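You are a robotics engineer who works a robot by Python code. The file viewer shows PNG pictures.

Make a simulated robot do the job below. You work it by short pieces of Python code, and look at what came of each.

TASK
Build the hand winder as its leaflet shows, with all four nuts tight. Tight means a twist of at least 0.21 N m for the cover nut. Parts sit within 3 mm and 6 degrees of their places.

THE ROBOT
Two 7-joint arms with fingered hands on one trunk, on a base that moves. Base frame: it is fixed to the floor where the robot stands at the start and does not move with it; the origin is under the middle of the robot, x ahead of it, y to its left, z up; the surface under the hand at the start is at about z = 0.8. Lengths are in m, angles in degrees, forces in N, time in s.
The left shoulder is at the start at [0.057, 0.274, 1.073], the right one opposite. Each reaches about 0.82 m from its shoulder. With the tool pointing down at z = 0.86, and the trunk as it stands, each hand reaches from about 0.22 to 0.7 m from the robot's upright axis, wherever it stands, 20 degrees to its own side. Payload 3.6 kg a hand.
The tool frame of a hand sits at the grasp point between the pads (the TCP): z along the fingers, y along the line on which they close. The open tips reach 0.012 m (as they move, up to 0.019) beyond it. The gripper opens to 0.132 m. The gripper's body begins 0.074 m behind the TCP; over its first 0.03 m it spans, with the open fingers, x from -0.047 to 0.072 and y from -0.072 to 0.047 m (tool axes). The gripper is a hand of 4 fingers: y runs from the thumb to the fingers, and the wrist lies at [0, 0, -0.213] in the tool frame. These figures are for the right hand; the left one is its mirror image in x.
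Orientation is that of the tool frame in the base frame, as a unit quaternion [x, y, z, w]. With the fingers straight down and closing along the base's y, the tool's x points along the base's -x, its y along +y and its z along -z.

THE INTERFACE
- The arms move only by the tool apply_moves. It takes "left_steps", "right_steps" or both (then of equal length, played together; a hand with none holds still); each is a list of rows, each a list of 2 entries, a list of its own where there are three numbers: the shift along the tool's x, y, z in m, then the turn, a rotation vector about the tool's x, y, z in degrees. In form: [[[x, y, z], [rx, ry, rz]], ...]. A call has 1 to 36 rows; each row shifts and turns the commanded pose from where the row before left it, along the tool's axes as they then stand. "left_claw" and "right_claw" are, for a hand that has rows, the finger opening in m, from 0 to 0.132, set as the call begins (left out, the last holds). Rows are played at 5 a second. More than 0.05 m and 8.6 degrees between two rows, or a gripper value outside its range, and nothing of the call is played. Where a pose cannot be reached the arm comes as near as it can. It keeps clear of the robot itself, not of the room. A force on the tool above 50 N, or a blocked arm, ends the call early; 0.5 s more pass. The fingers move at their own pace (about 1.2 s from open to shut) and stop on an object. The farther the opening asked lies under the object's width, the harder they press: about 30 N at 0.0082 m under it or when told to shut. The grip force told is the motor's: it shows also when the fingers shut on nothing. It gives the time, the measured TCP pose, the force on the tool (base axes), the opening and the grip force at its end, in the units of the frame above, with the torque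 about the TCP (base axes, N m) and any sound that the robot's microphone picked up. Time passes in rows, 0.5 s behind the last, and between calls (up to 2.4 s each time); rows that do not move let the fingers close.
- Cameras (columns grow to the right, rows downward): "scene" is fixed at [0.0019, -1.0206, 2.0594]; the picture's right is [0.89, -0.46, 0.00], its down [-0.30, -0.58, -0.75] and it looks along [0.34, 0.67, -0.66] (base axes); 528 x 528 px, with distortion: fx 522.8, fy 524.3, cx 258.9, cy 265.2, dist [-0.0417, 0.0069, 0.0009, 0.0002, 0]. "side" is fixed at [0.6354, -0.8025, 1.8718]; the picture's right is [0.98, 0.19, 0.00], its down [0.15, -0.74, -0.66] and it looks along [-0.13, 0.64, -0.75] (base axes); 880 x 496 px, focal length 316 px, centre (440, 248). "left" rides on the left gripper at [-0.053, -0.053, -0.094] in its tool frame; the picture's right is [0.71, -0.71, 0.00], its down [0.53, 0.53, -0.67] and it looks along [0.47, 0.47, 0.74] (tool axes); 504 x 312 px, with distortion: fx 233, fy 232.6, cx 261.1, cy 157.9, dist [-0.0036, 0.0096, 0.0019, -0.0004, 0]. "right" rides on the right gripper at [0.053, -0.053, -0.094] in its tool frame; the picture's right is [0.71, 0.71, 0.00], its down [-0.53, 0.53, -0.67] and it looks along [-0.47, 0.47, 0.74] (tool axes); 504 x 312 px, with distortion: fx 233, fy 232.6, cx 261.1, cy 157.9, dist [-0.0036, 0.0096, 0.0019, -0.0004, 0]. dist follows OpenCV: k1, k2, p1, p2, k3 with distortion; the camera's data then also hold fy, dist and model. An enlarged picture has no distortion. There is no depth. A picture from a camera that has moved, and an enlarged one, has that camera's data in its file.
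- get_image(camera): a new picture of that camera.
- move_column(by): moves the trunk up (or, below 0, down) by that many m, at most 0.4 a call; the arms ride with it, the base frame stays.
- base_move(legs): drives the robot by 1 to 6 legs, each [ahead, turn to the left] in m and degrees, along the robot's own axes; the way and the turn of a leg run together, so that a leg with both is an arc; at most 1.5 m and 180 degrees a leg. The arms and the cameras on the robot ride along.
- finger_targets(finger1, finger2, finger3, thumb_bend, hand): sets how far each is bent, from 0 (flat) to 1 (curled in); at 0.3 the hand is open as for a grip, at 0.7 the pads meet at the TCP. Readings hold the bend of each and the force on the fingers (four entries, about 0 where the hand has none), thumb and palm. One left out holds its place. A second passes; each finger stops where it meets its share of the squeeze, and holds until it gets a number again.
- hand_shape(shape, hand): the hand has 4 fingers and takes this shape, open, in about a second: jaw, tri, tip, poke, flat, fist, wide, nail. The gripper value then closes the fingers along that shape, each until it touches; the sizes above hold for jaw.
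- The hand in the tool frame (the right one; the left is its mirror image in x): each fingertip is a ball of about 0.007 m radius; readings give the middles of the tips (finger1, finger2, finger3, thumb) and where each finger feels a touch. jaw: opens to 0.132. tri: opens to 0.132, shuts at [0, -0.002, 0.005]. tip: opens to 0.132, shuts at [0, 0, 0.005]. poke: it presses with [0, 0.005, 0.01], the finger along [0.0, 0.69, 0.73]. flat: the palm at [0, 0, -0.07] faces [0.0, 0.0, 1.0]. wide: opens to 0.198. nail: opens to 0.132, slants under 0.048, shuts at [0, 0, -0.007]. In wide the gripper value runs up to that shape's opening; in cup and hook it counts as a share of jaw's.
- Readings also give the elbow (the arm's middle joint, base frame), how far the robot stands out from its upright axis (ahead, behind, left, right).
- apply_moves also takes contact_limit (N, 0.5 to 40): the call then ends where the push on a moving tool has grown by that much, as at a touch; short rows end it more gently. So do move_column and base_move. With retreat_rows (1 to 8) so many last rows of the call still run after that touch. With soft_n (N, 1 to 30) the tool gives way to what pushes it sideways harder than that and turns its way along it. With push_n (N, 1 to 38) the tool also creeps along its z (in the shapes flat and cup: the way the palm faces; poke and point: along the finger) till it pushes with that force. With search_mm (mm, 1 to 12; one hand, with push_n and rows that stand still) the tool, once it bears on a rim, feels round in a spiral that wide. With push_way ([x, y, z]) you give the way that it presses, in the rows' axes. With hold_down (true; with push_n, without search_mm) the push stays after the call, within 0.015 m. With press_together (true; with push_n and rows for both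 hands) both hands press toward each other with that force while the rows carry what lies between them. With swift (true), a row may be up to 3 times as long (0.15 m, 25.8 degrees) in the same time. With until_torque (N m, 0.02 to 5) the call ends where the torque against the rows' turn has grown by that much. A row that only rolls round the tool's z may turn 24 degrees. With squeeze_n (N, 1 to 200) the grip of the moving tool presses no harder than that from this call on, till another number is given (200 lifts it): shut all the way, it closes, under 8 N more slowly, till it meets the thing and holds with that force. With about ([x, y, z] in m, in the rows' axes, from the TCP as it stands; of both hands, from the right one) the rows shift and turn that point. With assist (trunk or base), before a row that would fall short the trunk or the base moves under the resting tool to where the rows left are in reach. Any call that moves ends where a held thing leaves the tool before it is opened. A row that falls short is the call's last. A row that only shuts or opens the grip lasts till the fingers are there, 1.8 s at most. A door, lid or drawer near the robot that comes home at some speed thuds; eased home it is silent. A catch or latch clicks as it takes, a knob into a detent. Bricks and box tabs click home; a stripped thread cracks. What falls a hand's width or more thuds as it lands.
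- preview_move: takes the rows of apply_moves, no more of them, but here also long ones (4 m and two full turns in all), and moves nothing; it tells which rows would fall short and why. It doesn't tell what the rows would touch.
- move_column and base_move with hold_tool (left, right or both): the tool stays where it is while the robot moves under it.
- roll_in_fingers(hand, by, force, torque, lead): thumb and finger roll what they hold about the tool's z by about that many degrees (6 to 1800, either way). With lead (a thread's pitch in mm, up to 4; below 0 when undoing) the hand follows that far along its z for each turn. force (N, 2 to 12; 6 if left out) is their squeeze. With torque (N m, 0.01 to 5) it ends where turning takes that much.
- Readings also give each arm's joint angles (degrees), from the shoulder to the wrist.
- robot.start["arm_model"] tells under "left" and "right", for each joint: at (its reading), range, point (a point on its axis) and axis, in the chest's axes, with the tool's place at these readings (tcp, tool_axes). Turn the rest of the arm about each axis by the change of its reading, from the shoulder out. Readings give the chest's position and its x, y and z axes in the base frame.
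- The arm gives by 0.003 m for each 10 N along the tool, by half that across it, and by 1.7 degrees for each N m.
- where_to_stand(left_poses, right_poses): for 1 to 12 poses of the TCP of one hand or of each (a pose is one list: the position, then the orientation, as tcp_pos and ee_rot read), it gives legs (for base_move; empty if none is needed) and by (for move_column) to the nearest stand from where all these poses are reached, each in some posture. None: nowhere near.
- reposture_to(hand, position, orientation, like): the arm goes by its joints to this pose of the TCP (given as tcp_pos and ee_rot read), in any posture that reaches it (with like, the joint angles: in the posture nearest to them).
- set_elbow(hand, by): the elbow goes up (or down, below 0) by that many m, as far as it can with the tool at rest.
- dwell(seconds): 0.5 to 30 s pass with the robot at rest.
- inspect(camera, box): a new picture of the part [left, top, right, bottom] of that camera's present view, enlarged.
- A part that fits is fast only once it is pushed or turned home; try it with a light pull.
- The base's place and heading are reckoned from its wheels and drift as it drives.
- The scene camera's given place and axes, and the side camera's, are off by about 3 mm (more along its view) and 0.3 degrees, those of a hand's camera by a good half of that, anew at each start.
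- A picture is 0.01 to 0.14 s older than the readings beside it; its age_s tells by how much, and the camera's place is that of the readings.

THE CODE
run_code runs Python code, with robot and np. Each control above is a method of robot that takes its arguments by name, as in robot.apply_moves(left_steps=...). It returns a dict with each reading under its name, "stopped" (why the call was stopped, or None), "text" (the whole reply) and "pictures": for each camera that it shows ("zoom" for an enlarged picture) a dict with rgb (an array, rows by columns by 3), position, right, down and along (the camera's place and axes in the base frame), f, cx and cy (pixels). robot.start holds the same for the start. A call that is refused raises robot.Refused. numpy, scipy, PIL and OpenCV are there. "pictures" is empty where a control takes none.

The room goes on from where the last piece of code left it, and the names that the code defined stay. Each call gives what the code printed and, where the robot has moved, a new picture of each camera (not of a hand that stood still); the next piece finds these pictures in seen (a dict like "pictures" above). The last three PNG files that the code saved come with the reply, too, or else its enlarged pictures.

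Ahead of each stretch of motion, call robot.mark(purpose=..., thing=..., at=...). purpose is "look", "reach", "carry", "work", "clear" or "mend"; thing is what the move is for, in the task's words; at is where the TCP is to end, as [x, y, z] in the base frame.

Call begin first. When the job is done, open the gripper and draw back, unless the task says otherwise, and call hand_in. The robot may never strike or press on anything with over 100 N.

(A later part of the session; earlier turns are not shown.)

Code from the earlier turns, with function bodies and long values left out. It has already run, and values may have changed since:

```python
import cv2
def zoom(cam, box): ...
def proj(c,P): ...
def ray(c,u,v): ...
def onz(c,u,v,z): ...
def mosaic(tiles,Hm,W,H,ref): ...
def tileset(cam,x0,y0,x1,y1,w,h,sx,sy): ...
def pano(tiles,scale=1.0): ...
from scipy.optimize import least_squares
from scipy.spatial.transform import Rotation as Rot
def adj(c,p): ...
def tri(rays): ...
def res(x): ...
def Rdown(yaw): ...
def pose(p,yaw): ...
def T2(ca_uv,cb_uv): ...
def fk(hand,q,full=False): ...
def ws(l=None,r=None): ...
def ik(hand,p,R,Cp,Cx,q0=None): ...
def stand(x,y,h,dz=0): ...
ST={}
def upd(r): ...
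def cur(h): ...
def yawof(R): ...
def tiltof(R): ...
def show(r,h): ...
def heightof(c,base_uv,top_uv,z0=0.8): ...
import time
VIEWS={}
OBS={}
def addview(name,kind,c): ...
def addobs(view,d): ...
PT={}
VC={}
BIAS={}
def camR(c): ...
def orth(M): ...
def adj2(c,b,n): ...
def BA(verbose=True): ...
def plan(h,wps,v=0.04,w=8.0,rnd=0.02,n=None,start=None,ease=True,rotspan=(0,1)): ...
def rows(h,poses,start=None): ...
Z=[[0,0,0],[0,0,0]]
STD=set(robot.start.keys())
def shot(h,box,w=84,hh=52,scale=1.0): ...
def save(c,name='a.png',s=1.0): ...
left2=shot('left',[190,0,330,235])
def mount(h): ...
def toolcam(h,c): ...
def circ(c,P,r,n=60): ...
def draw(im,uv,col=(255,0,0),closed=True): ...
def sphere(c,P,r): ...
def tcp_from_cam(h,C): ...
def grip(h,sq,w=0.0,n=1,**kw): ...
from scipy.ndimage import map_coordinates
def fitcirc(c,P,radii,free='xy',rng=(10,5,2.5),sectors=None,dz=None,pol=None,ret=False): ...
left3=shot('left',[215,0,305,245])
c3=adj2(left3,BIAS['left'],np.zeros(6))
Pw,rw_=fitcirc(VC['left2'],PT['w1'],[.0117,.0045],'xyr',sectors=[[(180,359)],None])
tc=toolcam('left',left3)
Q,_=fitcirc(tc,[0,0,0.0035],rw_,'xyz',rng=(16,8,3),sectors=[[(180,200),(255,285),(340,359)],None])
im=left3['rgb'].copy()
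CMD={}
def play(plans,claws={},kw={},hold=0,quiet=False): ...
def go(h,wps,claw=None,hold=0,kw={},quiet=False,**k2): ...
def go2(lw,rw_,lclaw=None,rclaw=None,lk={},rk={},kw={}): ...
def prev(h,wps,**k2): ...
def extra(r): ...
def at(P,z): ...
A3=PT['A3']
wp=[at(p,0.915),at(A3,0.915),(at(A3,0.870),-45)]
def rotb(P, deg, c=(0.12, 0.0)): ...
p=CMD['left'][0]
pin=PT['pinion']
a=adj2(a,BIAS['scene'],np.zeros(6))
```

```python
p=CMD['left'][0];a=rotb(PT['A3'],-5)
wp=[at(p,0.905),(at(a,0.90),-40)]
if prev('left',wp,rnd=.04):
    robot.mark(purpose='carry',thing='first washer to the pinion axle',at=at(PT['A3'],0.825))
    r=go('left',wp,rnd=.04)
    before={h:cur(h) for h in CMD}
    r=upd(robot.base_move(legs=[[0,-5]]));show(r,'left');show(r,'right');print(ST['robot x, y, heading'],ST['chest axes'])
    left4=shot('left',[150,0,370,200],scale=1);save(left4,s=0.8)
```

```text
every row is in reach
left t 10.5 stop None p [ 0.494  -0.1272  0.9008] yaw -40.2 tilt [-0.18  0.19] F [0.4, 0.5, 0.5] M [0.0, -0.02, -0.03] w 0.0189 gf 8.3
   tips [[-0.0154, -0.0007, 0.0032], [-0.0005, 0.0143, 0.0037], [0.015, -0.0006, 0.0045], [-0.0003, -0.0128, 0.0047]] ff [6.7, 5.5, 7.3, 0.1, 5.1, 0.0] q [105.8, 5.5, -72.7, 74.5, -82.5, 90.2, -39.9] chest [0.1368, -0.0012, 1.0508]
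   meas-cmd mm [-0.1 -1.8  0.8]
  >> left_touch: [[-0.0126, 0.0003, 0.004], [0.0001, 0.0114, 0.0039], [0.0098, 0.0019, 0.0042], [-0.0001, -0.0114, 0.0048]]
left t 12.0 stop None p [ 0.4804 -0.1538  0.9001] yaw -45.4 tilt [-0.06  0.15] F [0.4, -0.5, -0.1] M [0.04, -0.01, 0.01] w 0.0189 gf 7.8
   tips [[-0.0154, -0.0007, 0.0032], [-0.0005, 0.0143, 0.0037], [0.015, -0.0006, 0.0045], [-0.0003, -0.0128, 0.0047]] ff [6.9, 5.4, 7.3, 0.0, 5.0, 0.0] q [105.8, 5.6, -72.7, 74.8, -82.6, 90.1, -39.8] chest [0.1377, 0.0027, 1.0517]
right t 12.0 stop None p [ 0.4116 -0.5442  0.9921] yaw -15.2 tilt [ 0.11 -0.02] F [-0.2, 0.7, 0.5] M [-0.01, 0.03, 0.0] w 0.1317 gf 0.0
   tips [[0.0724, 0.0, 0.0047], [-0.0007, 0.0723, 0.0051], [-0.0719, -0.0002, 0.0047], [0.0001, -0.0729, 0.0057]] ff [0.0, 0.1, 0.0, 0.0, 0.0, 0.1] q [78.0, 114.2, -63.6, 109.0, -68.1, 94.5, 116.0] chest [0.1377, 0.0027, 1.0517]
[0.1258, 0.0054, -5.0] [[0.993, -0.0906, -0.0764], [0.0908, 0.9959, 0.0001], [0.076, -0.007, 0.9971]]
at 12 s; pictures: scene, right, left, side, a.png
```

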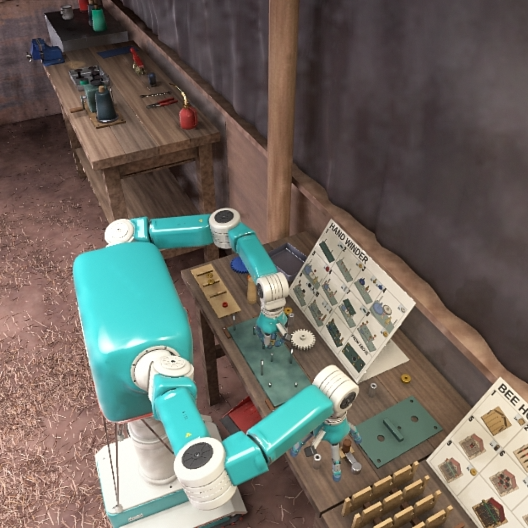

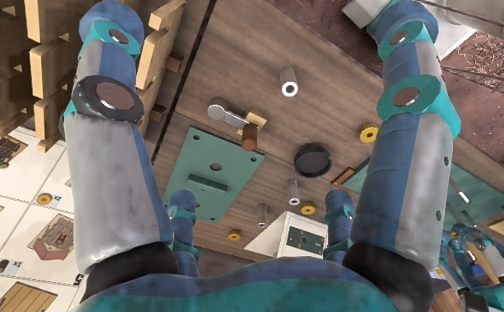

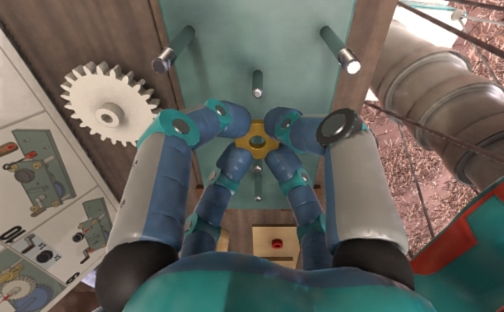

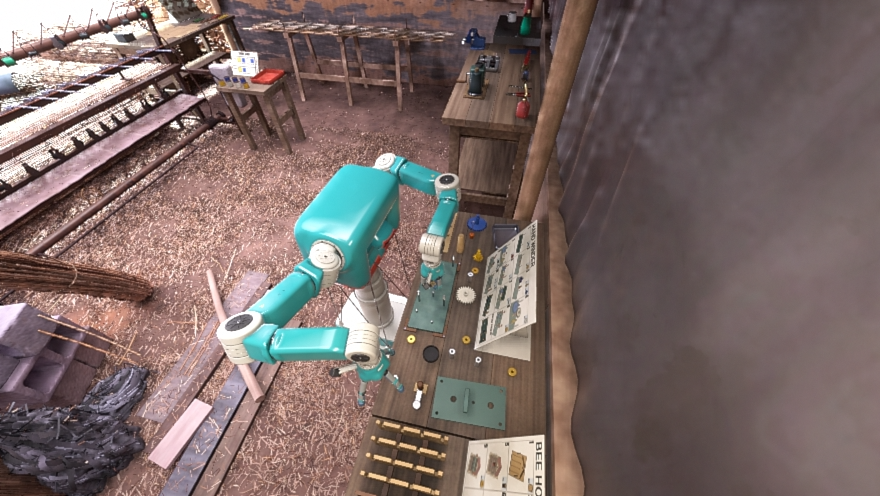

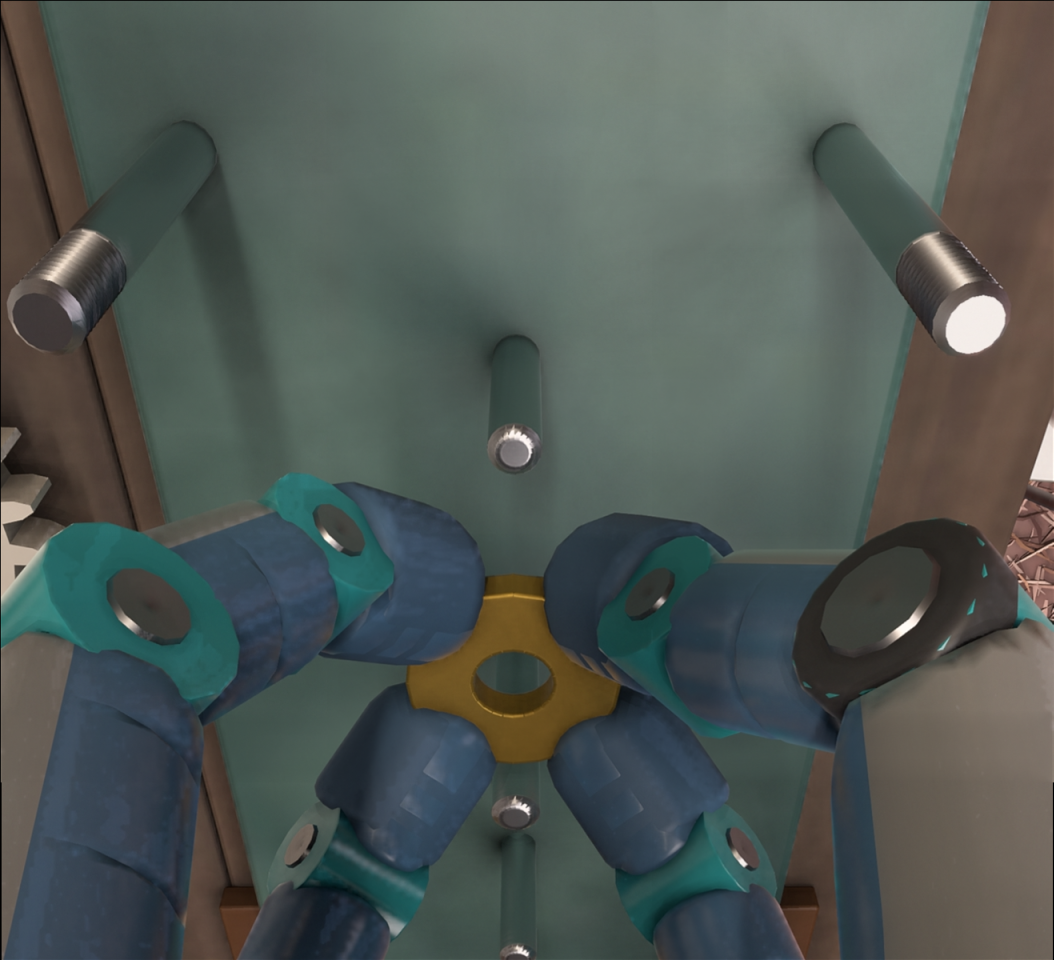

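```python
EPO={0:np.zeros(3),1:np.zeros(3)};EP=1
def epo_apply(c,e):
    if not np.any(e): return c
    Rz=Rot.from_euler('z',e[2]).as_matrix();C=np.array([.5,-.1,0]);d=dict(c)
    d['position']=Rz@(c['position']-C)+C+[e[0],e[1],0]
    for a in('right','down','along'): d[a]=Rz@c[a]
    return d
def w2o(P):
    e=EPO[EP];C=np.array([.5,-.1,0]);return Rot.from_euler('z',-e[2]).apply(np.array(P)-C-[e[0],e[1],0])+C
def o2w(P):
    e=EPO[EP];C=np.array([.5,-.1,0]);return Rot.from_euler('z',e[2]).apply(np.array(P)-C)+C+[e[0],e[1],0]
def addview(name,kind,c): c['ep']=EP;VIEWS[name]=(kind,c)
def BA(verbose=True):
    kinds=['side','scene','left','right']
    hv=[v for v in VIEWS if VIEWS[v][0] in('left','right')]
    pts=[n for n in OBS if len(OBS[n])>=2];eps=[e for e in EPO if e>0]
    x0=[np.concatenate([BIAS.get(kk,np.zeros(6)) for kk in kinds]),np.concatenate([NV.get(v,np.zeros(6)) for v in hv]),np.concatenate([EPO[e] for e in eps])]
    for n in pts:
        x0.append(PT[n] if n in PT else tri([(VIEWS[v][1]['position'],ray(VIEWS[v][1],*uv)) for v,uv in OBS[n].items()]))
    x0=np.concatenate(x0); o1=24+6*len(hv);o=o1+3*len(eps)
    byv={v:[(i,OBS[n][v]) for i,n in enumerate(pts) if v in OBS[n]] for v in VIEWS}
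    def cams(x):
        out={}
        for v,(kd,c) in VIEWS.items():
            d=adj2(c,x[6*kinds.index(kd):][:6],x[24+6*hv.index(v):][:6] if v in hv else np.zeros(6))
            if v in hv and c.get('ep',0)>0: d=epo_apply(d,x[o1+3*eps.index(c['ep']):][:3])
            out[v]=d
        return out
    def res(x):
        r=[]
        for i,kd in enumerate(kinds):
            s=1 if i<2 else .55
            r+=[x[6*i:6*i+3]/(.003*s),x[6*i+3:6*i+6]/np.radians(.3*s)]
        r+=[(x[24:o1].reshape(-1,6)/np.r_[[.0006]*3,[np.radians(.1)]*3]).ravel(),(x[o1:o].reshape(-1,3)/[.008,.008,.012]).ravel()]
        C=cams(x);X=x[o:].reshape(-1,3)
        for v,l in byv.items():
            if l:
                e=(proj(C[v],X[[i for i,_ in l]])-np.array([uv for _,uv in l])).ravel()/C[v].get('sig',1.0)
                r.append(np.sign(e)*np.sqrt(8*(np.sqrt(1+e*e/4)-1)))
        return np.concatenate(r)
    s=least_squares(res,x0,x_scale=.001,max_nfev=12)
    VC.update(cams(s.x))
    for i,kd in enumerate(kinds): BIAS[kd]=s.x[6*i:6*i+6]
    for i,v in enumerate(hv): NV[v]=s.x[24+6*i:][:6]
    for i,e in enumerate(eps): EPO[e]=s.x[o1+3*i:][:3]
    for n,P in zip(pts,s.x[o:].reshape(-1,3)): PT[n]=P
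    if verbose:
        for kd in kinds[2:]: print(kd,(BIAS[kd][:3]*1e3).round(1),np.degrees(BIAS[kd][3:]).round(2))
        for v in hv[-2:]: print(v,(NV[v][:3]*1e3).round(1),np.degrees(NV[v][3:]).round(2))
        print('epoch',EPO[EP][:2]*1e3,np.degrees(EPO[EP][2]))
    bad=[(n,v,(proj(VC[v],PT[n])-uv).round(1)) for n in pts for v,uv in OBS[n].items() if np.abs(proj(VC[v],PT[n])-uv).max()>2.5*VC[v].get('sig',1.0)]
    print('bad',bad)
NV={}
def world(h,c): return epo_apply(adj2(c,BIAS[h],np.zeros(6)),EPO[EP])
def refine(c,uv,z,r,**kw):
    P=onz(c,*uv,z);Q,rr,q=fitcirc(c,P,[r],'xyr',rng=(4,2.5),ret=True,**kw);u=proj(c,Q);print('  ref',np.round(uv),u.round(1),rr,'%.2f'%q);return u
c=world('left',left4);d={}
for n,uv,r_ in [('S4',(43,322),.0032),('S3',(975,324),.0032),('A3',(514,452),.0023),('A2',(515,816),.0023)]:
    d[n]=refine(c,np.array(uv)/.8,PT[n][2],r_);print(n,proj(c,PT[n]))
addview('left4','left',left4);addobs('left4',d)
# old close view as well
addview('left3','left',left3);left3['ep']=0
addobs('left3',dict(w2=proj(c3,[0.4555,0.239,0.8178]),w3=proj(c3,[0.466,0.2804,0.8092]),collar=proj(c3,[0.4549,0.1232,0.8126])))
right3=shot('right',[140,50,390,250],126,78);save(right3,'a.png')
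tc=toolcam('left',left4)
Qw,_=fitcirc(tc,[0,0,0.004],[.0047],'xy',rng=(10,5,2.5));fitcirc(tc,Qw,[.0047],'xyz',rng=(5,2.5))
```

```text
ref [ 54. 402.] [ 53.  402.7] [0.003] 0.98
S4 [ 68.3795 383.8833]
  ref [1219.  405.] [1218.9  405.9] [0.003] 1.00
S3 [1235.4611  386.2681]
  ref [642. 565.] [643.7 566.4] [0.0022] 0.79
A3 [652.6776 552.8344]
  ref [ 644. 1020.] [ 644.8 1021.7] [0.0022] 0.79
A2 [ 652.3725 1011.0701]
fit [-0.0005  0.0002  0.004 ] [0.0047] inl 0.54 72
fit [0.0016 0.0025 0.0078] [0.0047] inl 0.78 72
at 12 s; pictures: a.png
```

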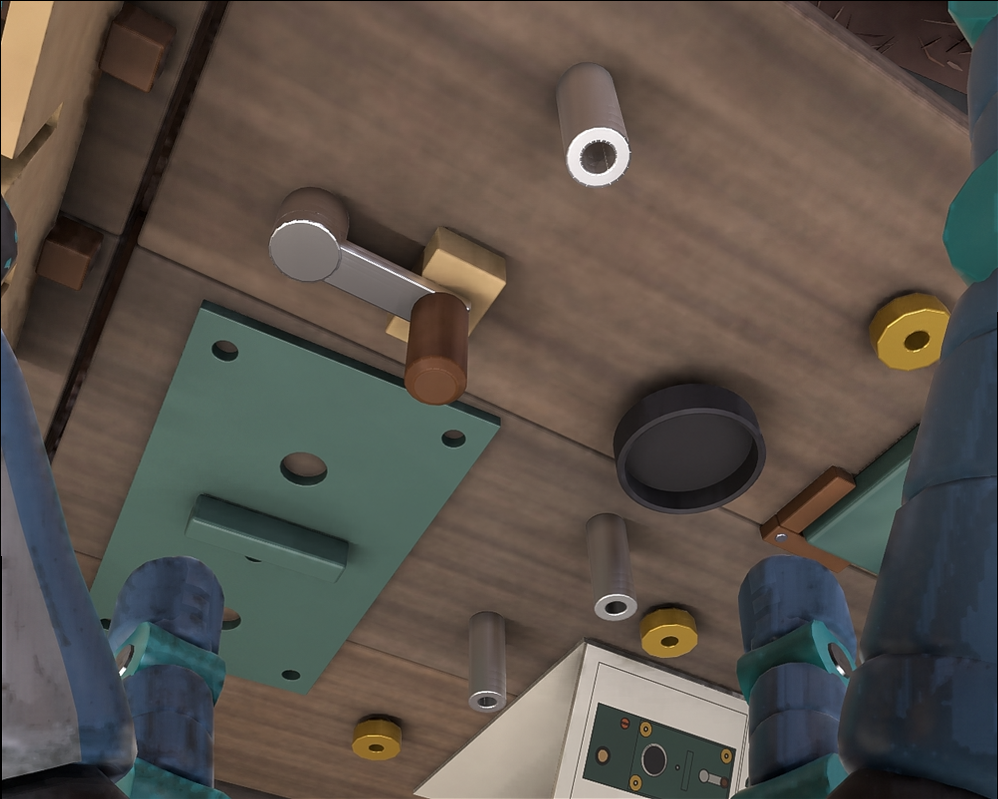

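```python
addview('right3','right',right3)
addobs('right3',dict(sp4=(597,156),hub=(305,251),knob=(435,384),c4=(225,350),c1=(453,438),c2=(291,675),cA1=(303,468),drum=(691,460),sp2=(615,607),sp3=(487,701),nut2=(668,640),nut4=(376,747),j4=(781,538),nut3=(916,340)))
t=time.time();BA();print(time.time()-t)
for n in['S1','S2','S3','S4','A1','A2','A3','P1','P2','w1','w2','w3','collar','j1','j4','sp4','nut3']:print(n,PT[n])
pe,Re=tcp_from_cam('left',VC['left4']);print('tcp world',pe,yawof(Re),tiltof(Re),'reading',o2w(cur('left')[0]))
tc=toolcam('left',left4)
Qw,_=fitcirc(tc,[0,0,0.004],[.0048],'xy',rng=(10,5,2.5))
print('hole in world',pe+Re.apply(Qw),'A3',PT['A3'])
im=left4['rgb'].copy();draw(im,circ(tc,Qw,.0048));draw(im,circ(tc,Qw,.012));draw(im,circ(tc,Qw+[0,0,.004],.0045),(0,255,255))
for T in left4['tips']: draw(im,sphere(tc,T,.007),(0,255,0))
save(cv2.resize(im[600:1080,400:900],None,fx=1.6,fy=1.6))
```

```text
left [ 1.2 -1.3 -1.4] [-0.1   0.11 -0.03]
right [ 0.1 -0.3  0.5] [-0.12  0.05  0.17]
left3 [ 0.3 -0.4  0.2] [-0.01 -0.01 -0.01]
right3 [ 0.3  0.2 -0.1] [ 0.   -0.01 -0.02]
epoch [-0.7479 -0.6671] 0.04303861833801498
bad []
2.252722978591919
S1 [0.4356 0.0056 0.878 ]
S2 [0.532  0.0048 0.8777]
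S3 [ 0.4336 -0.1877  0.878 ]
S4 [ 0.5302 -0.1886  0.8776]
A1 [ 0.4834 -0.0398  0.8451]
A2 [ 0.4827 -0.103   0.8651]
A3 [ 0.4821 -0.1573  0.8453]
P1 [ 0.4351 -0.2352  0.8257]
P2 [ 0.501  -0.2689  0.8247]
w1 [0.4555 0.1802 0.8162]
w2 [0.4561 0.2401 0.8163]
w3 [0.4667 0.281  0.8082]
collar [0.4554 0.1227 0.8121]
j1 [0.4115 0.0318 0.8058]
j4 [ 0.5525 -0.3078  0.8066]
sp4 [ 0.4298 -0.4961  0.8432]
nut3 [ 0.4418 -0.345   0.8127]
tcp world [ 0.4812 -0.1547  0.9004] -45.466389851207715 [-0.1007  0.077 ] reading [ 0.4797 -0.1545  0.9001]
fit [-0.0009  0.0002  0.004 ] [0.0048] inl 0.60 72
hole in world [ 0.4819 -0.1552  0.8964] A3 [ 0.4821 -0.1573  0.8453]
at 12 s; pictures: a.png
```

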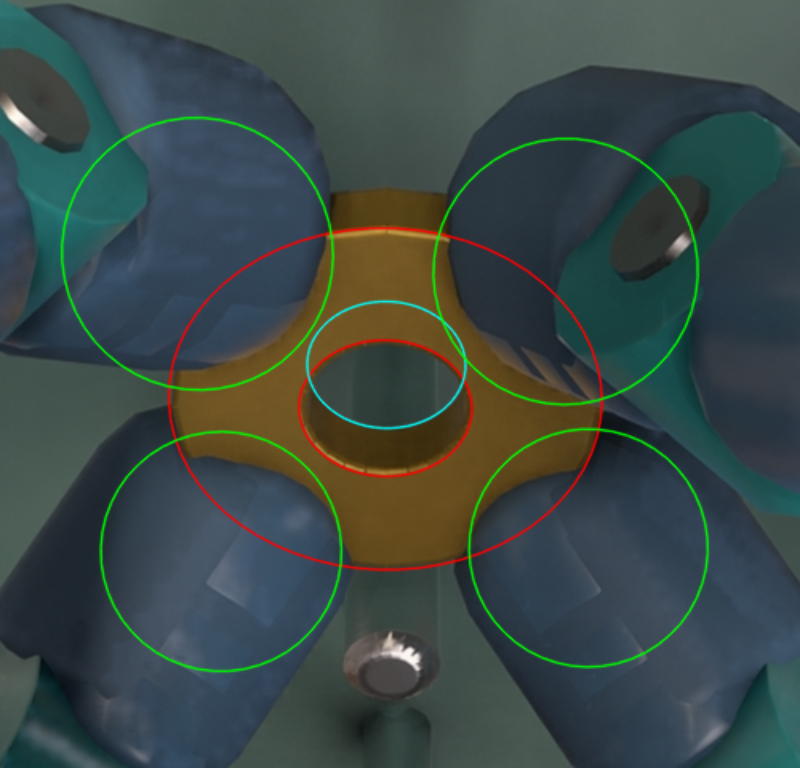

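```python
def rebase(before):
    # carry the commanded poses along with a base move
    for h in CMD:
        p0,R0=before[h];p1,R1=cur(h);Rz=Rot.from_euler('z',yawof(R1)-yawof(R0),degrees=True)
        CMD[h]=(p1+Rz.apply(CMD[h][0]-p0),Rz*CMD[h][1])
rebase(before)
print(CMD['left'][0],yawof(CMD['left'][1]),tiltof(CMD['left'][1]))
def rel(h,d,R=None,**k):
    return go(h,[(CMD[h][0]+np.array(d),R)],**k)
def resect(h,c,d,sig=1.0,verbose=True):
    c0=world(h,c)
    def f(x):
        C=adj2(c0,np.zeros(6),x)
        e=np.concatenate([proj(C,PT[n] if isinstance(n,str) else np.array(n))-uv for n,uv in d.items()])/sig
        return np.r_[x[:3]/.0008,x[3:]/np.radians(.12),np.sign(e)*np.sqrt(8*(np.sqrt(1+e*e/4)-1))]
    s=least_squares(f,np.zeros(6),x_scale=1e-3);C=adj2(c0,np.zeros(6),s.x)
    if verbose: print('resect',(s.x[:3]*1e3).round(1),np.degrees(s.x[3:]).round(2),'res',s.fun[6:].round(1))
    return C
hole=pe+Re.apply([-0.0006,0.0005,0.0045]);d=PT['A3']-hole
r=rel('left',[d[0],d[1],0.8565-pe[2]],v=0.015)
left5=shot('left',[110,0,400,215]);save(left5,s=0.6)
```

```text
[ 0.4807 -0.152   0.8993] -45.193428430678104 [-0. -0.]
left t 13.3 stop None p [ 0.482  -0.1578  0.8566] yaw -45.4 tilt [-0.06  0.15] F [-0.1, -1.0, 0.0] M [-0.04, -0.03, 0.0] w 0.0193 gf 7.7
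   tips [[-0.0154, -0.0007, 0.0032], [-0.0005, 0.0143, 0.0037], [0.015, -0.0006, 0.0045], [-0.0003, -0.0128, 0.0047]] ff [6.7, 5.5, 7.1, 0.0, 5.1, 0.0] q [102.1, 3.7, -76.2, 74.5, -85.7, 86.4, -39.6] chest [0.1377, 0.0026, 1.0517]
   meas-cmd mm [ 1.2 -3.3  1.2]
  >> left_touch: [[-0.0118, -0.0005, 0.0048], [-0.0004, 0.0117, 0.0041], [0.0092, 0.0013, 0.0035], [-0.0004, -0.0108, 0.004]]
at 13 s; pictures: scene, left, side, a.png
```

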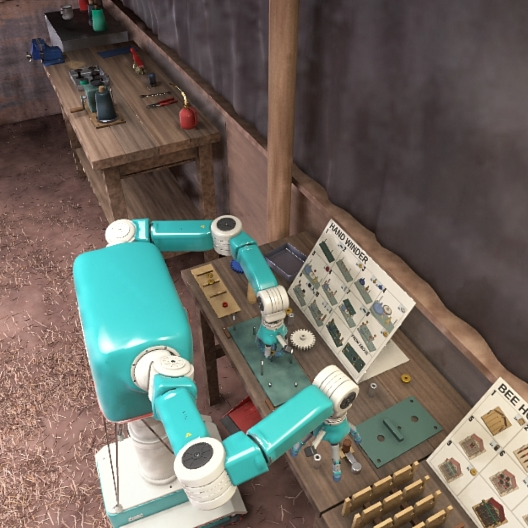

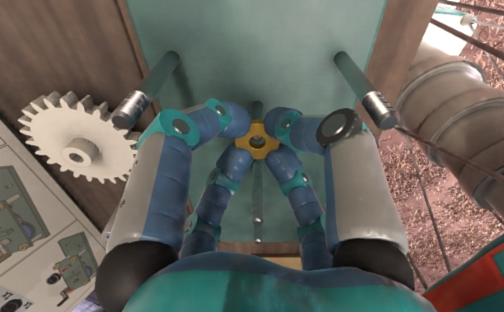

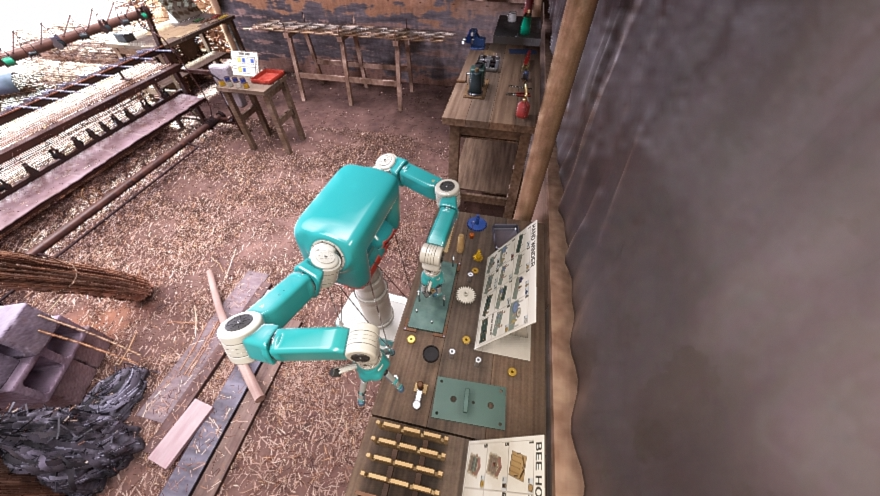

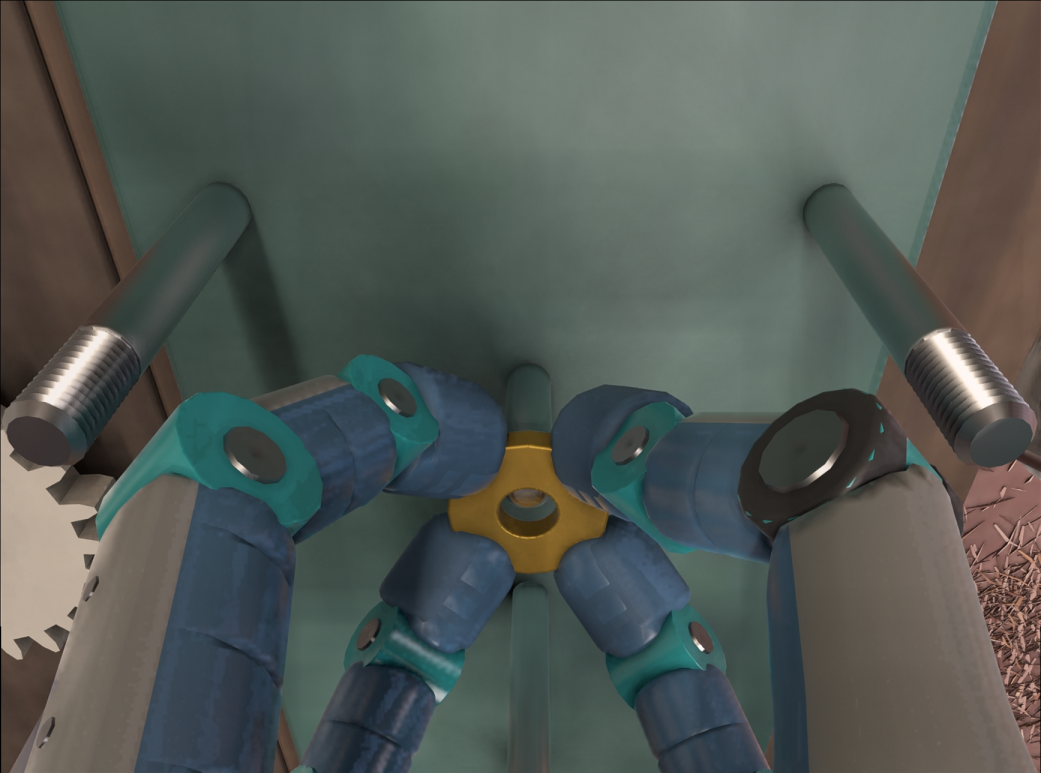

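```python
c=world('left',left5);d={}
for n,uv,r_ in [('S4',(38,440),.003),('S3',(1000,442),.003)]:
    d[n]=refine(c,np.array(uv)/.6,PT[n][2],r_);print(n,proj(c,PT[n]))
C5=resect('left',left5,d)
pe,Re=tcp_from_cam('left',C5);print('tcp',pe,'cam-only',tcp_from_cam('left',c)[0],'reading',o2w(cur('left')[0]))
print('hole',pe+Re.apply([-0.0006,0.0005,0.0045]),PT['A3'])
for n in('S3','S4','A3'):
    for zz in(0.811,0.813):
        fitcirc(VC['left4'],at(PT[n],zz),[.004],'xy',rng=(8,4,2),sectors=[[(30,150)]])
addview('left5','left',left5);addobs('left5',d)
```

```text
ref [ 63. 733.] [ 64.7 736.3] [0.003] 0.96
S4 [ 64.9165 745.5442]
  ref [1667.  737.] [1667.4  738. ] [0.003] 0.99
S3 [1650.0336  750.3829]
resect [ 0.5  1.  -0.4] [ 0.02  0.04 -0.09] res [ 0.  -0.2 -0.1  0.3]
tcp [ 0.4811 -0.1576  0.8554] cam-only [ 0.4806 -0.1586  0.8557] reading [ 0.4813 -0.1585  0.8566]
hole [ 0.4819 -0.1577  0.8509] [ 0.4821 -0.1573  0.8453]
fit [ 0.4337 -0.1877  0.811 ] [0.004] inl 1.00 23
fit [ 0.4342 -0.1881  0.813 ] [0.004] inl 1.00 23
fit [ 0.53   -0.1887  0.811 ] [0.004] inl 1.00 20
fit [ 0.5295 -0.1891  0.813 ] [0.004] inl 1.00 19
fit [ 0.4822 -0.1571  0.811 ] [0.004] inl 1.00 24
fit [ 0.4822 -0.1578  0.813 ] [0.004] inl 1.00 24
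at 13 s; pictures: none, as the robot has not moved
```

```python
def steps(h,dzs,dxy=(0,0),kw={},claw=None,hold=0,yaws=None):
    p,R=CMD[h];pl=[];p=p+[dxy[0],dxy[1],0]
    for i,dz in enumerate(dzs):
        p=p+[0,0,dz]
        if yaws is not None: R=Rot.from_euler('z',yaws[i],degrees=True)*R
        pl.append((p.copy(),R))
    return play({h:pl},{h:claw},kw,hold)
r=steps('left',[-.002]*4+[-.003]+[-.0048]*4,dxy=(0.0002,0.0003),kw=dict(contact_limit=3))
c=shot('left',[205,85,315,190]);save(c,s=.7)
```

```text
left t 15.6 stop None p [ 0.4815 -0.1592  0.8262] yaw -45.4 tilt [-0.06  0.15] F [0.4, 0.6, -0.8] M [0.0, 0.02, 0.01] w 0.0194 gf 8.6
   tips [[-0.0154, -0.0007, 0.0032], [-0.0005, 0.0143, 0.0037], [0.015, -0.0006, 0.0045], [-0.0003, -0.0128, 0.0047]] ff [7.3, 4.9, 7.2, 0.0, 4.8, 0.0] q [99.6, 2.8, -78.7, 74.4, -87.8, 83.9, -39.5] chest [0.1378, 0.0027, 1.0517]
   meas-cmd mm [ 0.5 -5.   1. ]
  >> left_touch: [[-0.0119, 0.0003, 0.0037], [-0.0001, 0.0111, 0.0045], [0.0107, -0.0004, 0.0049], [0.0, -0.011, 0.0051]]
at 16 s; pictures: scene, left, side, a.png
```

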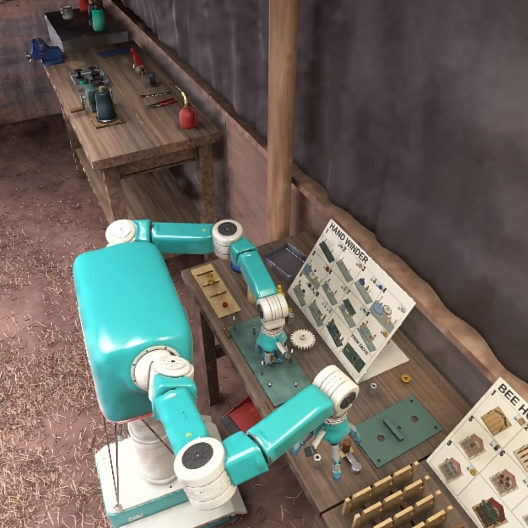

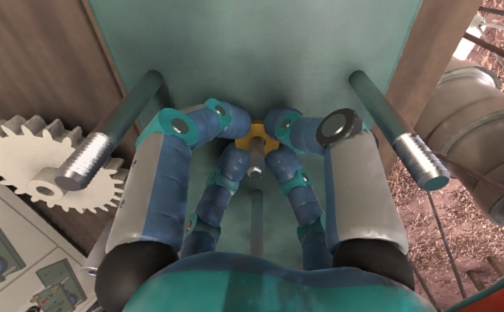

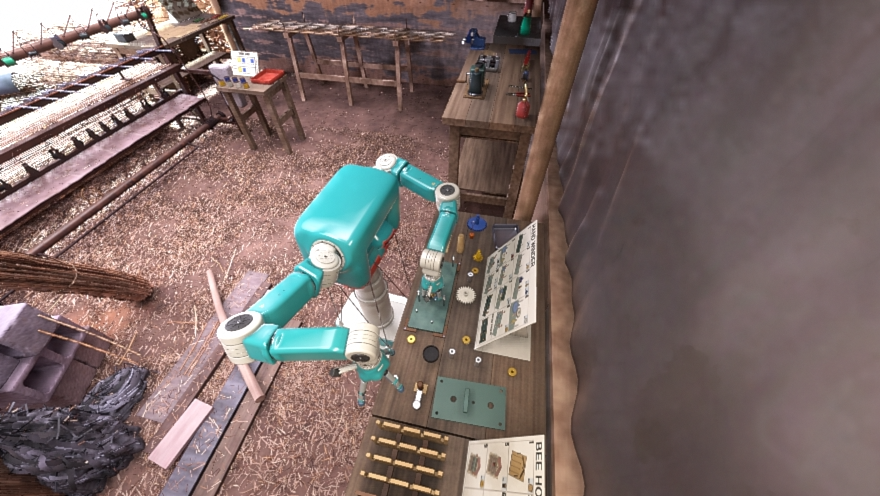

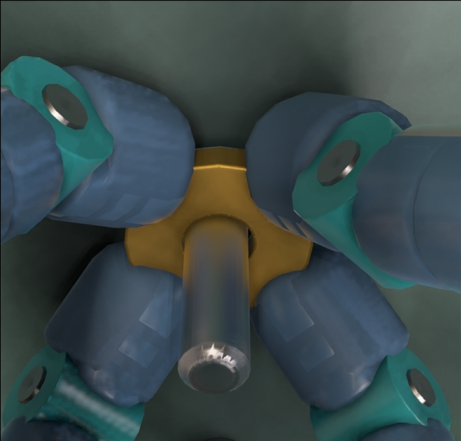

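```python
def sync(h,wt=1.0):
    # re-base my book-keeping of the commanded position on the reading
    p,R=cur(h);CMD[h]=(CMD[h][0]+wt*(p-CMD[h][0]),CMD[h][1])
def leave(h,claw,wps,wait=1,kw={},**k2):
    pl=[CMD[h]]*wait+plan(h,wps,start=CMD[h],**k2)
    return play({h:pl},{h:claw},kw)
sync('left',0.4)
p=CMD['left'][0];w2=w2o(PT['w2'])
wp=[at(p,0.905),at(w2,0.905),(at(w2,0.838),-45)]
if prev('left',wp,rnd=.035):
    robot.mark(purpose='reach',thing='second washer',at=at(w2,0.82))
    r=leave('left',0.04,wp,rnd=.035)
    left6=shot('left',[205,0,315,225]);save(left6,s=.5)
    c=zoom('side',[405,265,465,315]);save(c,'b.png',.7)
```

```text
every row is in reach
left t 20.0 stop None p [0.4583 0.2394 0.8376] yaw -45.4 tilt [-0.21  0.09] F [-1.4, -0.1, -0.8] M [-0.04, -0.01, -0.01] w 0.0399 gf 0.0
   tips [[-0.0256, -0.0002, 0.0047], [-0.0002, 0.0259, 0.0047], [0.0267, -0.0004, 0.0053], [0.0003, -0.0268, 0.0055]] ff [0.0, 0.0, 0.0, 0.0, 0.0, 0.0] q [73.2, 78.6, -68.8, 140.3, -90.6, 82.6, -52.3] chest [0.1372, 0.002, 1.0528]
   meas-cmd mm [ 1.2 -1.4 -0.4]
at 20 s; pictures: scene, left, side, a.png, b.png
```

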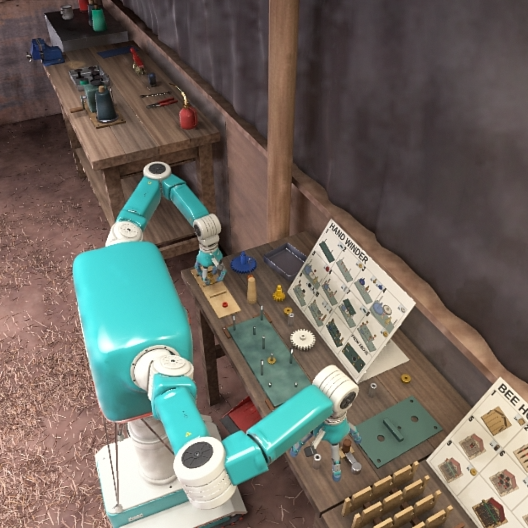

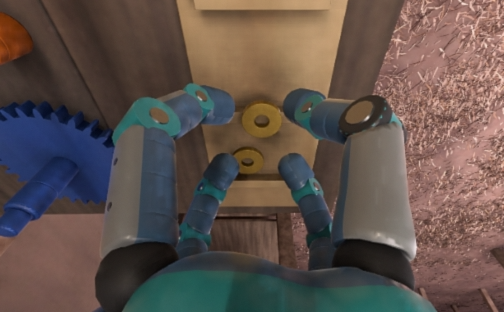

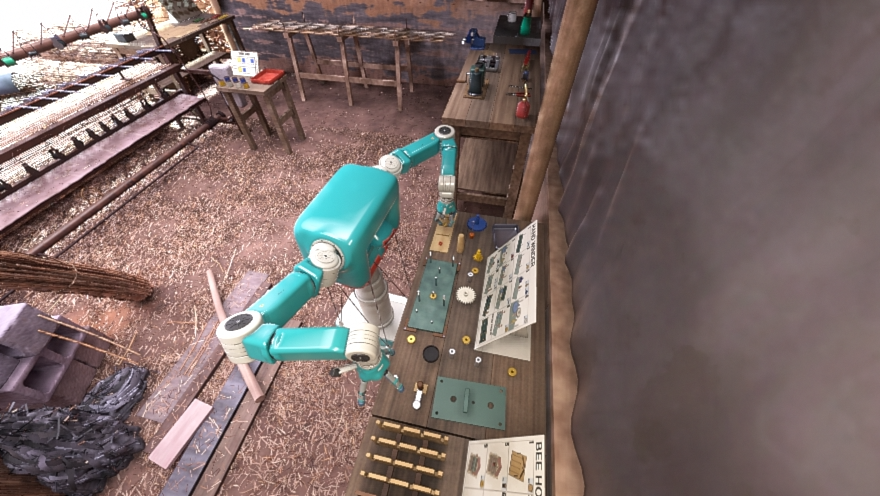

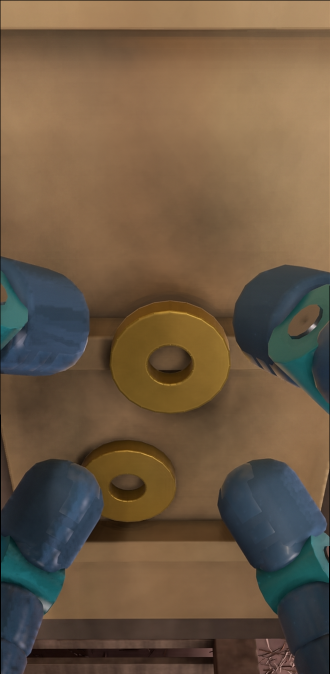

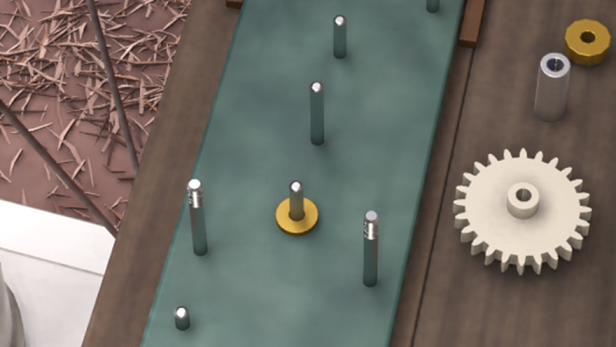

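```python
def intool(h,c,P):
    # world point -> tool frame, from the mean of reading and camera pose
    pc,Rc=tcp_from_cam(h,world(h,c));p=(pc+o2w(c['tcp'][0]))/2
    return Rc.inv().apply(np.array(P)-p)
tc=toolcam('left',left6);Q0=intool('left',left6,PT['w2']);print(Q0)
Q=onz(tc,340,728,Q0[2]);print(Q)
Q,_=fitcirc(tc,Q,[.012,.0048],'xy',rng=(8,4,2),sectors=[[(180,359)],None])
Q2,_=fitcirc(tc,Q,[.012,.0048],'xyz',rng=(4,2),sectors=[[(170,10)],None])
Qm=(Q+Q2)/2
d=cur('left')[1].apply(Qm-[0,0,0.0035]);print(d)
r=rel('left',d,v=0.012)
r=grip('left',6)
c=shot('left',[205,85,315,190]);save(c,s=.6)
```

```text
[ 0.0014 -0.0001  0.0223]
[-0.0002 -0.0026  0.0223]
fit [-0.0003 -0.0027  0.0223] [0.012  0.0048] inl 0.66 102
fit [ 0.002  -0.0005  0.0267] [0.012  0.0048] inl 0.87 113
[-0.0018 -0.0005 -0.021 ]
left t 20.9 stop None p [0.4573 0.2394 0.8188] yaw -45.4 tilt [0.04 0.11] F [-0.4, -1.3, 3.3] M [0.02, 0.02, 0.0] w 0.0402 gf 0.1
   tips [[-0.0256, -0.0002, 0.0047], [-0.0002, 0.0259, 0.0047], [0.0267, -0.0004, 0.0053], [0.0003, -0.0268, 0.0055]] ff [0.5, 0.7, 0.5, 0.0, 0.9, 0.0] q [70.6, 77.1, -70.4, 140.1, -94.9, 81.3, -51.4] chest [0.137, 0.0019, 1.0529]
   meas-cmd mm [ 2.  -0.9  1.8]
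  >> left_touch: [[-0.0257, -0.0002, 0.0138], [-0.0002, 0.0248, 0.0134], [0.025, 0.0004, 0.0131], [0.0, -0.0285, 0.0129]]
left t 21.6 stop None p [0.4569 0.2393 0.8189] yaw -45.4 tilt [-0.11  0.04] F [-0.7, -1.1, 2.4] M [0.0, 0.05, -0.02] w 0.0268 gf 0.1
   tips [[-0.0199, -0.0007, 0.0052], [0.0004, 0.0212, 0.0051], [0.0195, 0.0003, 0.0053], [0.0, -0.0193, 0.0057]] ff [0.0, 0.5, 0.1, 0.0, 2.4, 0.0] q [70.6, 77.2, -70.3, 140.1, -94.8, 81.3, -51.5] chest [0.137, 0.0018, 1.0528]
  >> left_mean force: [-0.08, -0.53, 2.84]
  >> left_touch: [-, [0.0003, 0.0194, 0.0136], -, [-0.0001, -0.0209, 0.0129]]
  >> right_mean force: [0.27, -0.3, 0.22]
at 22 s; pictures: scene, left, side, a.png
```

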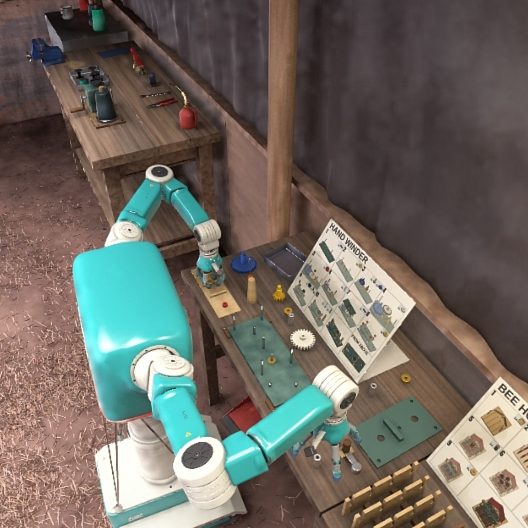

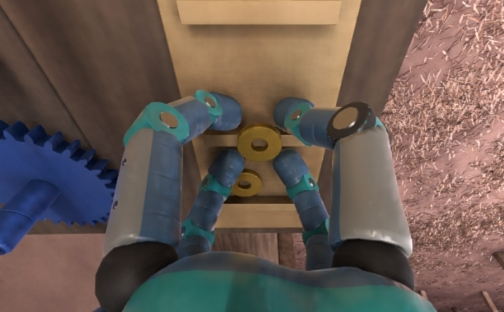

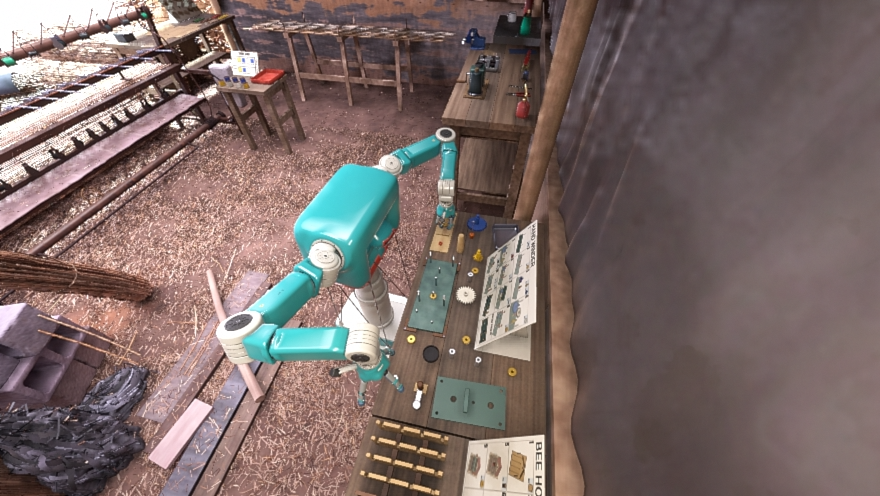

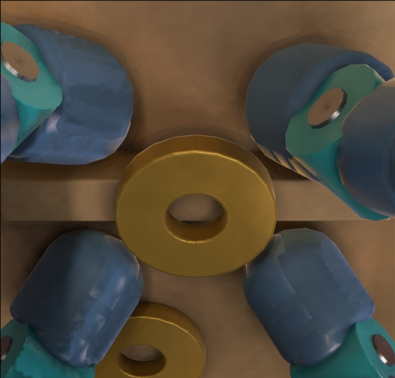

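```python
c=shot('left',[205,85,315,190]);tc=toolcam('left',c)
Q=onz(tc,196/.6,217/.6,0.0015)
Q,_=fitcirc(tc,Q,[.012,.0048],'xyr',rng=(8,4,2),sectors=[[(180,359)],None])
d=cur('left')[1].apply([Q[0],Q[1],0]);print(d)
r=steps('left',[0.0028],dxy=d[:2]*.7,hold=2,claw=0.0,kw=dict(squeeze_n=8))
c=shot('left',[205,85,315,190]);save(c,s=.6)
```

```text
fit [-0.0001 -0.0008  0.0015] [0.0118 0.0046] inl 0.74 109
[-0.0005 -0.0006  0.    ]
left t 22.7 stop None p [0.4571 0.2382 0.8218] yaw -45.4 tilt [-0.06  0.15] F [-0.7, 1.1, 0.4] M [-0.02, -0.02, -0.05] w 0.0175 gf 7.8
   tips [[-0.0109, 0.0008, 0.0023], [0.0004, 0.0117, 0.0025], [0.0116, -0.0002, 0.0029], [0.0005, -0.009, 0.0029]] ff [3.4, 2.9, 4.7, 0.1, 3.1, 0.0] q [70.9, 77.2, -70.1, 140.2, -94.3, 81.7, -51.4] chest [0.137, 0.002, 1.0528]
   meas-cmd mm [ 2.2 -1.7  2. ]
  >> left_mean force: [-0.4, 0.53, 0.65]
  >> left_touch: [[-0.0087, 0.0034, 0.0088], [-0.0037, 0.0092, 0.0079], [0.0084, -0.0029, 0.0084], [0.0028, -0.0081, 0.0078]]
  >> right_mean force: [-0.16, -0.09, -0.06]
at 23 s; pictures: scene, left, side, a.png
```

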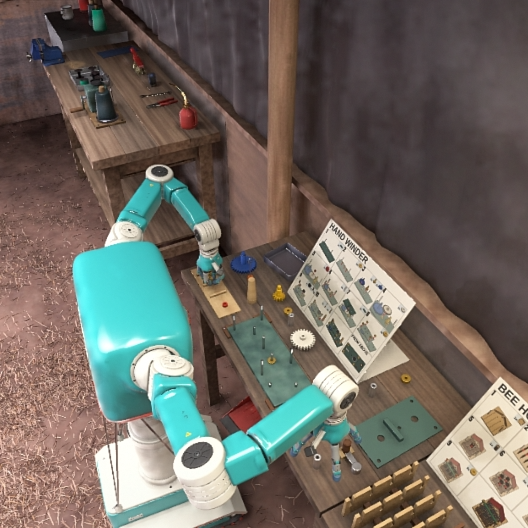

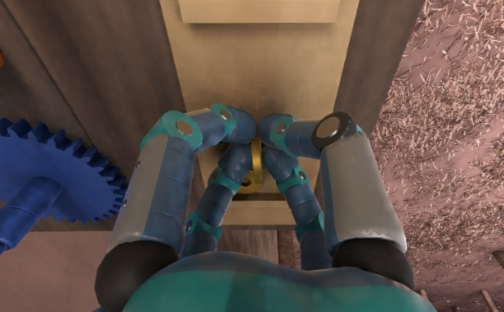

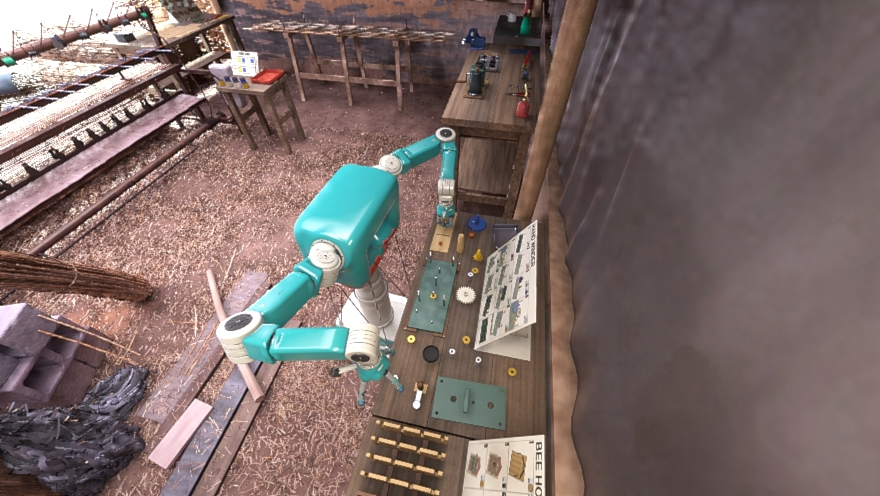

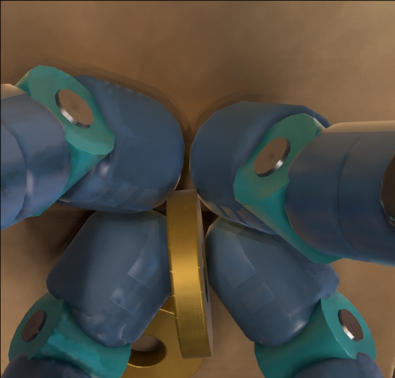

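```python
robot.mark(purpose='mend',thing='second washer, flipped on edge',at=[0.45,0.21,0.83])
r=steps('left',[0,0.003,0.004,0.005],claw=0.0,kw=dict(squeeze_n=3))
c=shot('left',[205,85,315,200]);save(c,s=.8)
```

```text
left t 24.0 stop None p [0.4578 0.2392 0.8327] yaw -45.4 tilt [0.04 0.11] F [0.0, -0.2, -0.9] M [0.01, 0.01, 0.01] w 0.0157 gf 3.0
   tips [[-0.0109, 0.0008, 0.0023], [0.0004, 0.0117, 0.0025], [0.0114, -0.0005, 0.0026], [-0.0002, -0.0106, 0.0034]] ff [0.2, 0.2, 0.2, 0.0, 0.2, 0.1] q [72.1, 78.0, -68.9, 140.5, -92.0, 82.4, -51.7] chest [0.1372, 0.002, 1.0528]
   meas-cmd mm [ 2.9 -0.7  0.9]
at 24 s; pictures: scene, left, side, a.png
```

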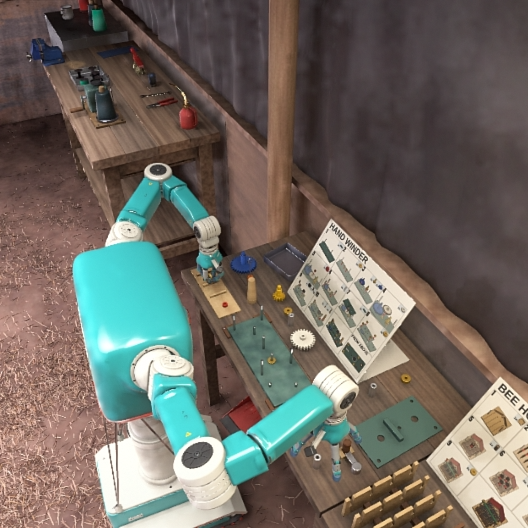

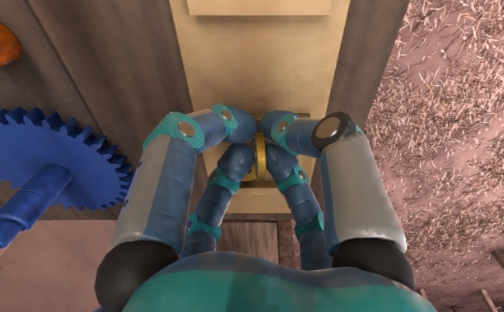

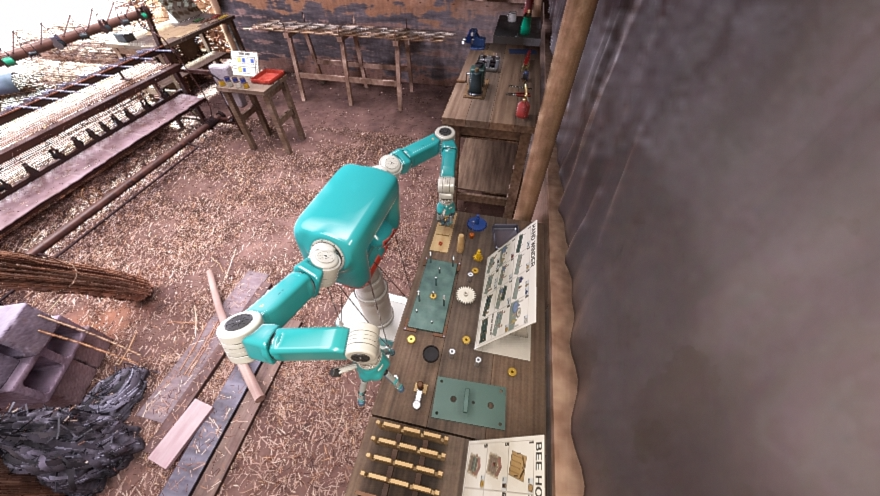

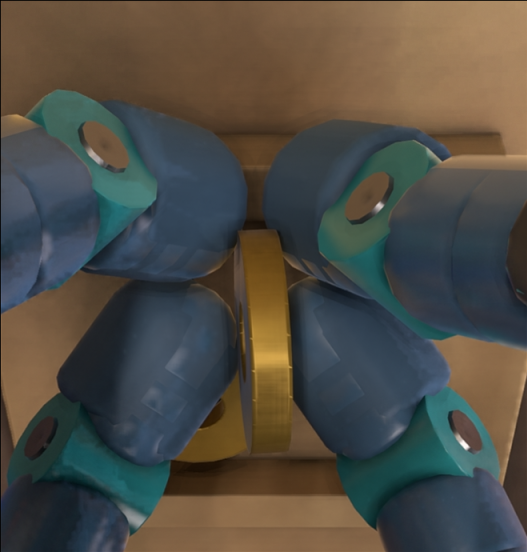

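```python
sync('left',0.7)
Rt=Rot.from_euler('y',25,degrees=True)*Rdown(-45);print(Rt.as_matrix()[:,2])
tg=w2o([0.449,0.2105,0.828])
wp=[at(tg,0.838),(tg,Rt)]
if prev('left',wp,v=0.008,w=4,rnd=.01):
    robot.mark(purpose='mend',thing='second washer, laid flat again',at=tg.tolist())
    r=go('left',wp,v=0.008,w=4,rnd=.01)
    c=shot('left',[175,60,345,200]);save(c,s=.6)
```

```text
[-0.4226  0.     -0.9063]
every row is in reach
left t 26.1 stop None p [0.4508 0.2112 0.828 ] yaw -42.5 tilt [-24.33   0.34] F [0.0, -0.6, 0.8] M [0.01, 0.02, 0.0] w 0.0113 gf 3.3
   tips [[-0.0101, -0.0004, 0.0038], [0.0003, 0.0106, 0.0031], [0.0102, -0.0001, 0.004], [0.0, -0.0095, 0.0054]] ff [1.0, 1.3, 1.3, 0.0, 0.9, 0.0] q [74.6, 66.5, -72.1, 121.1, -69.6, 89.7, -61.4] chest [0.138, 0.0015, 1.0492]
   meas-cmd mm [ 0.8 -0.   0. ]
  >> left_touch: [[-0.0056, -0.0029, 0.0014], [0.0041, 0.0071, 0.0044], [0.0058, 0.0038, 0.003], [-0.0023, -0.0045, 0.0036]]
at 26 s; pictures: scene, left, side, a.png
```

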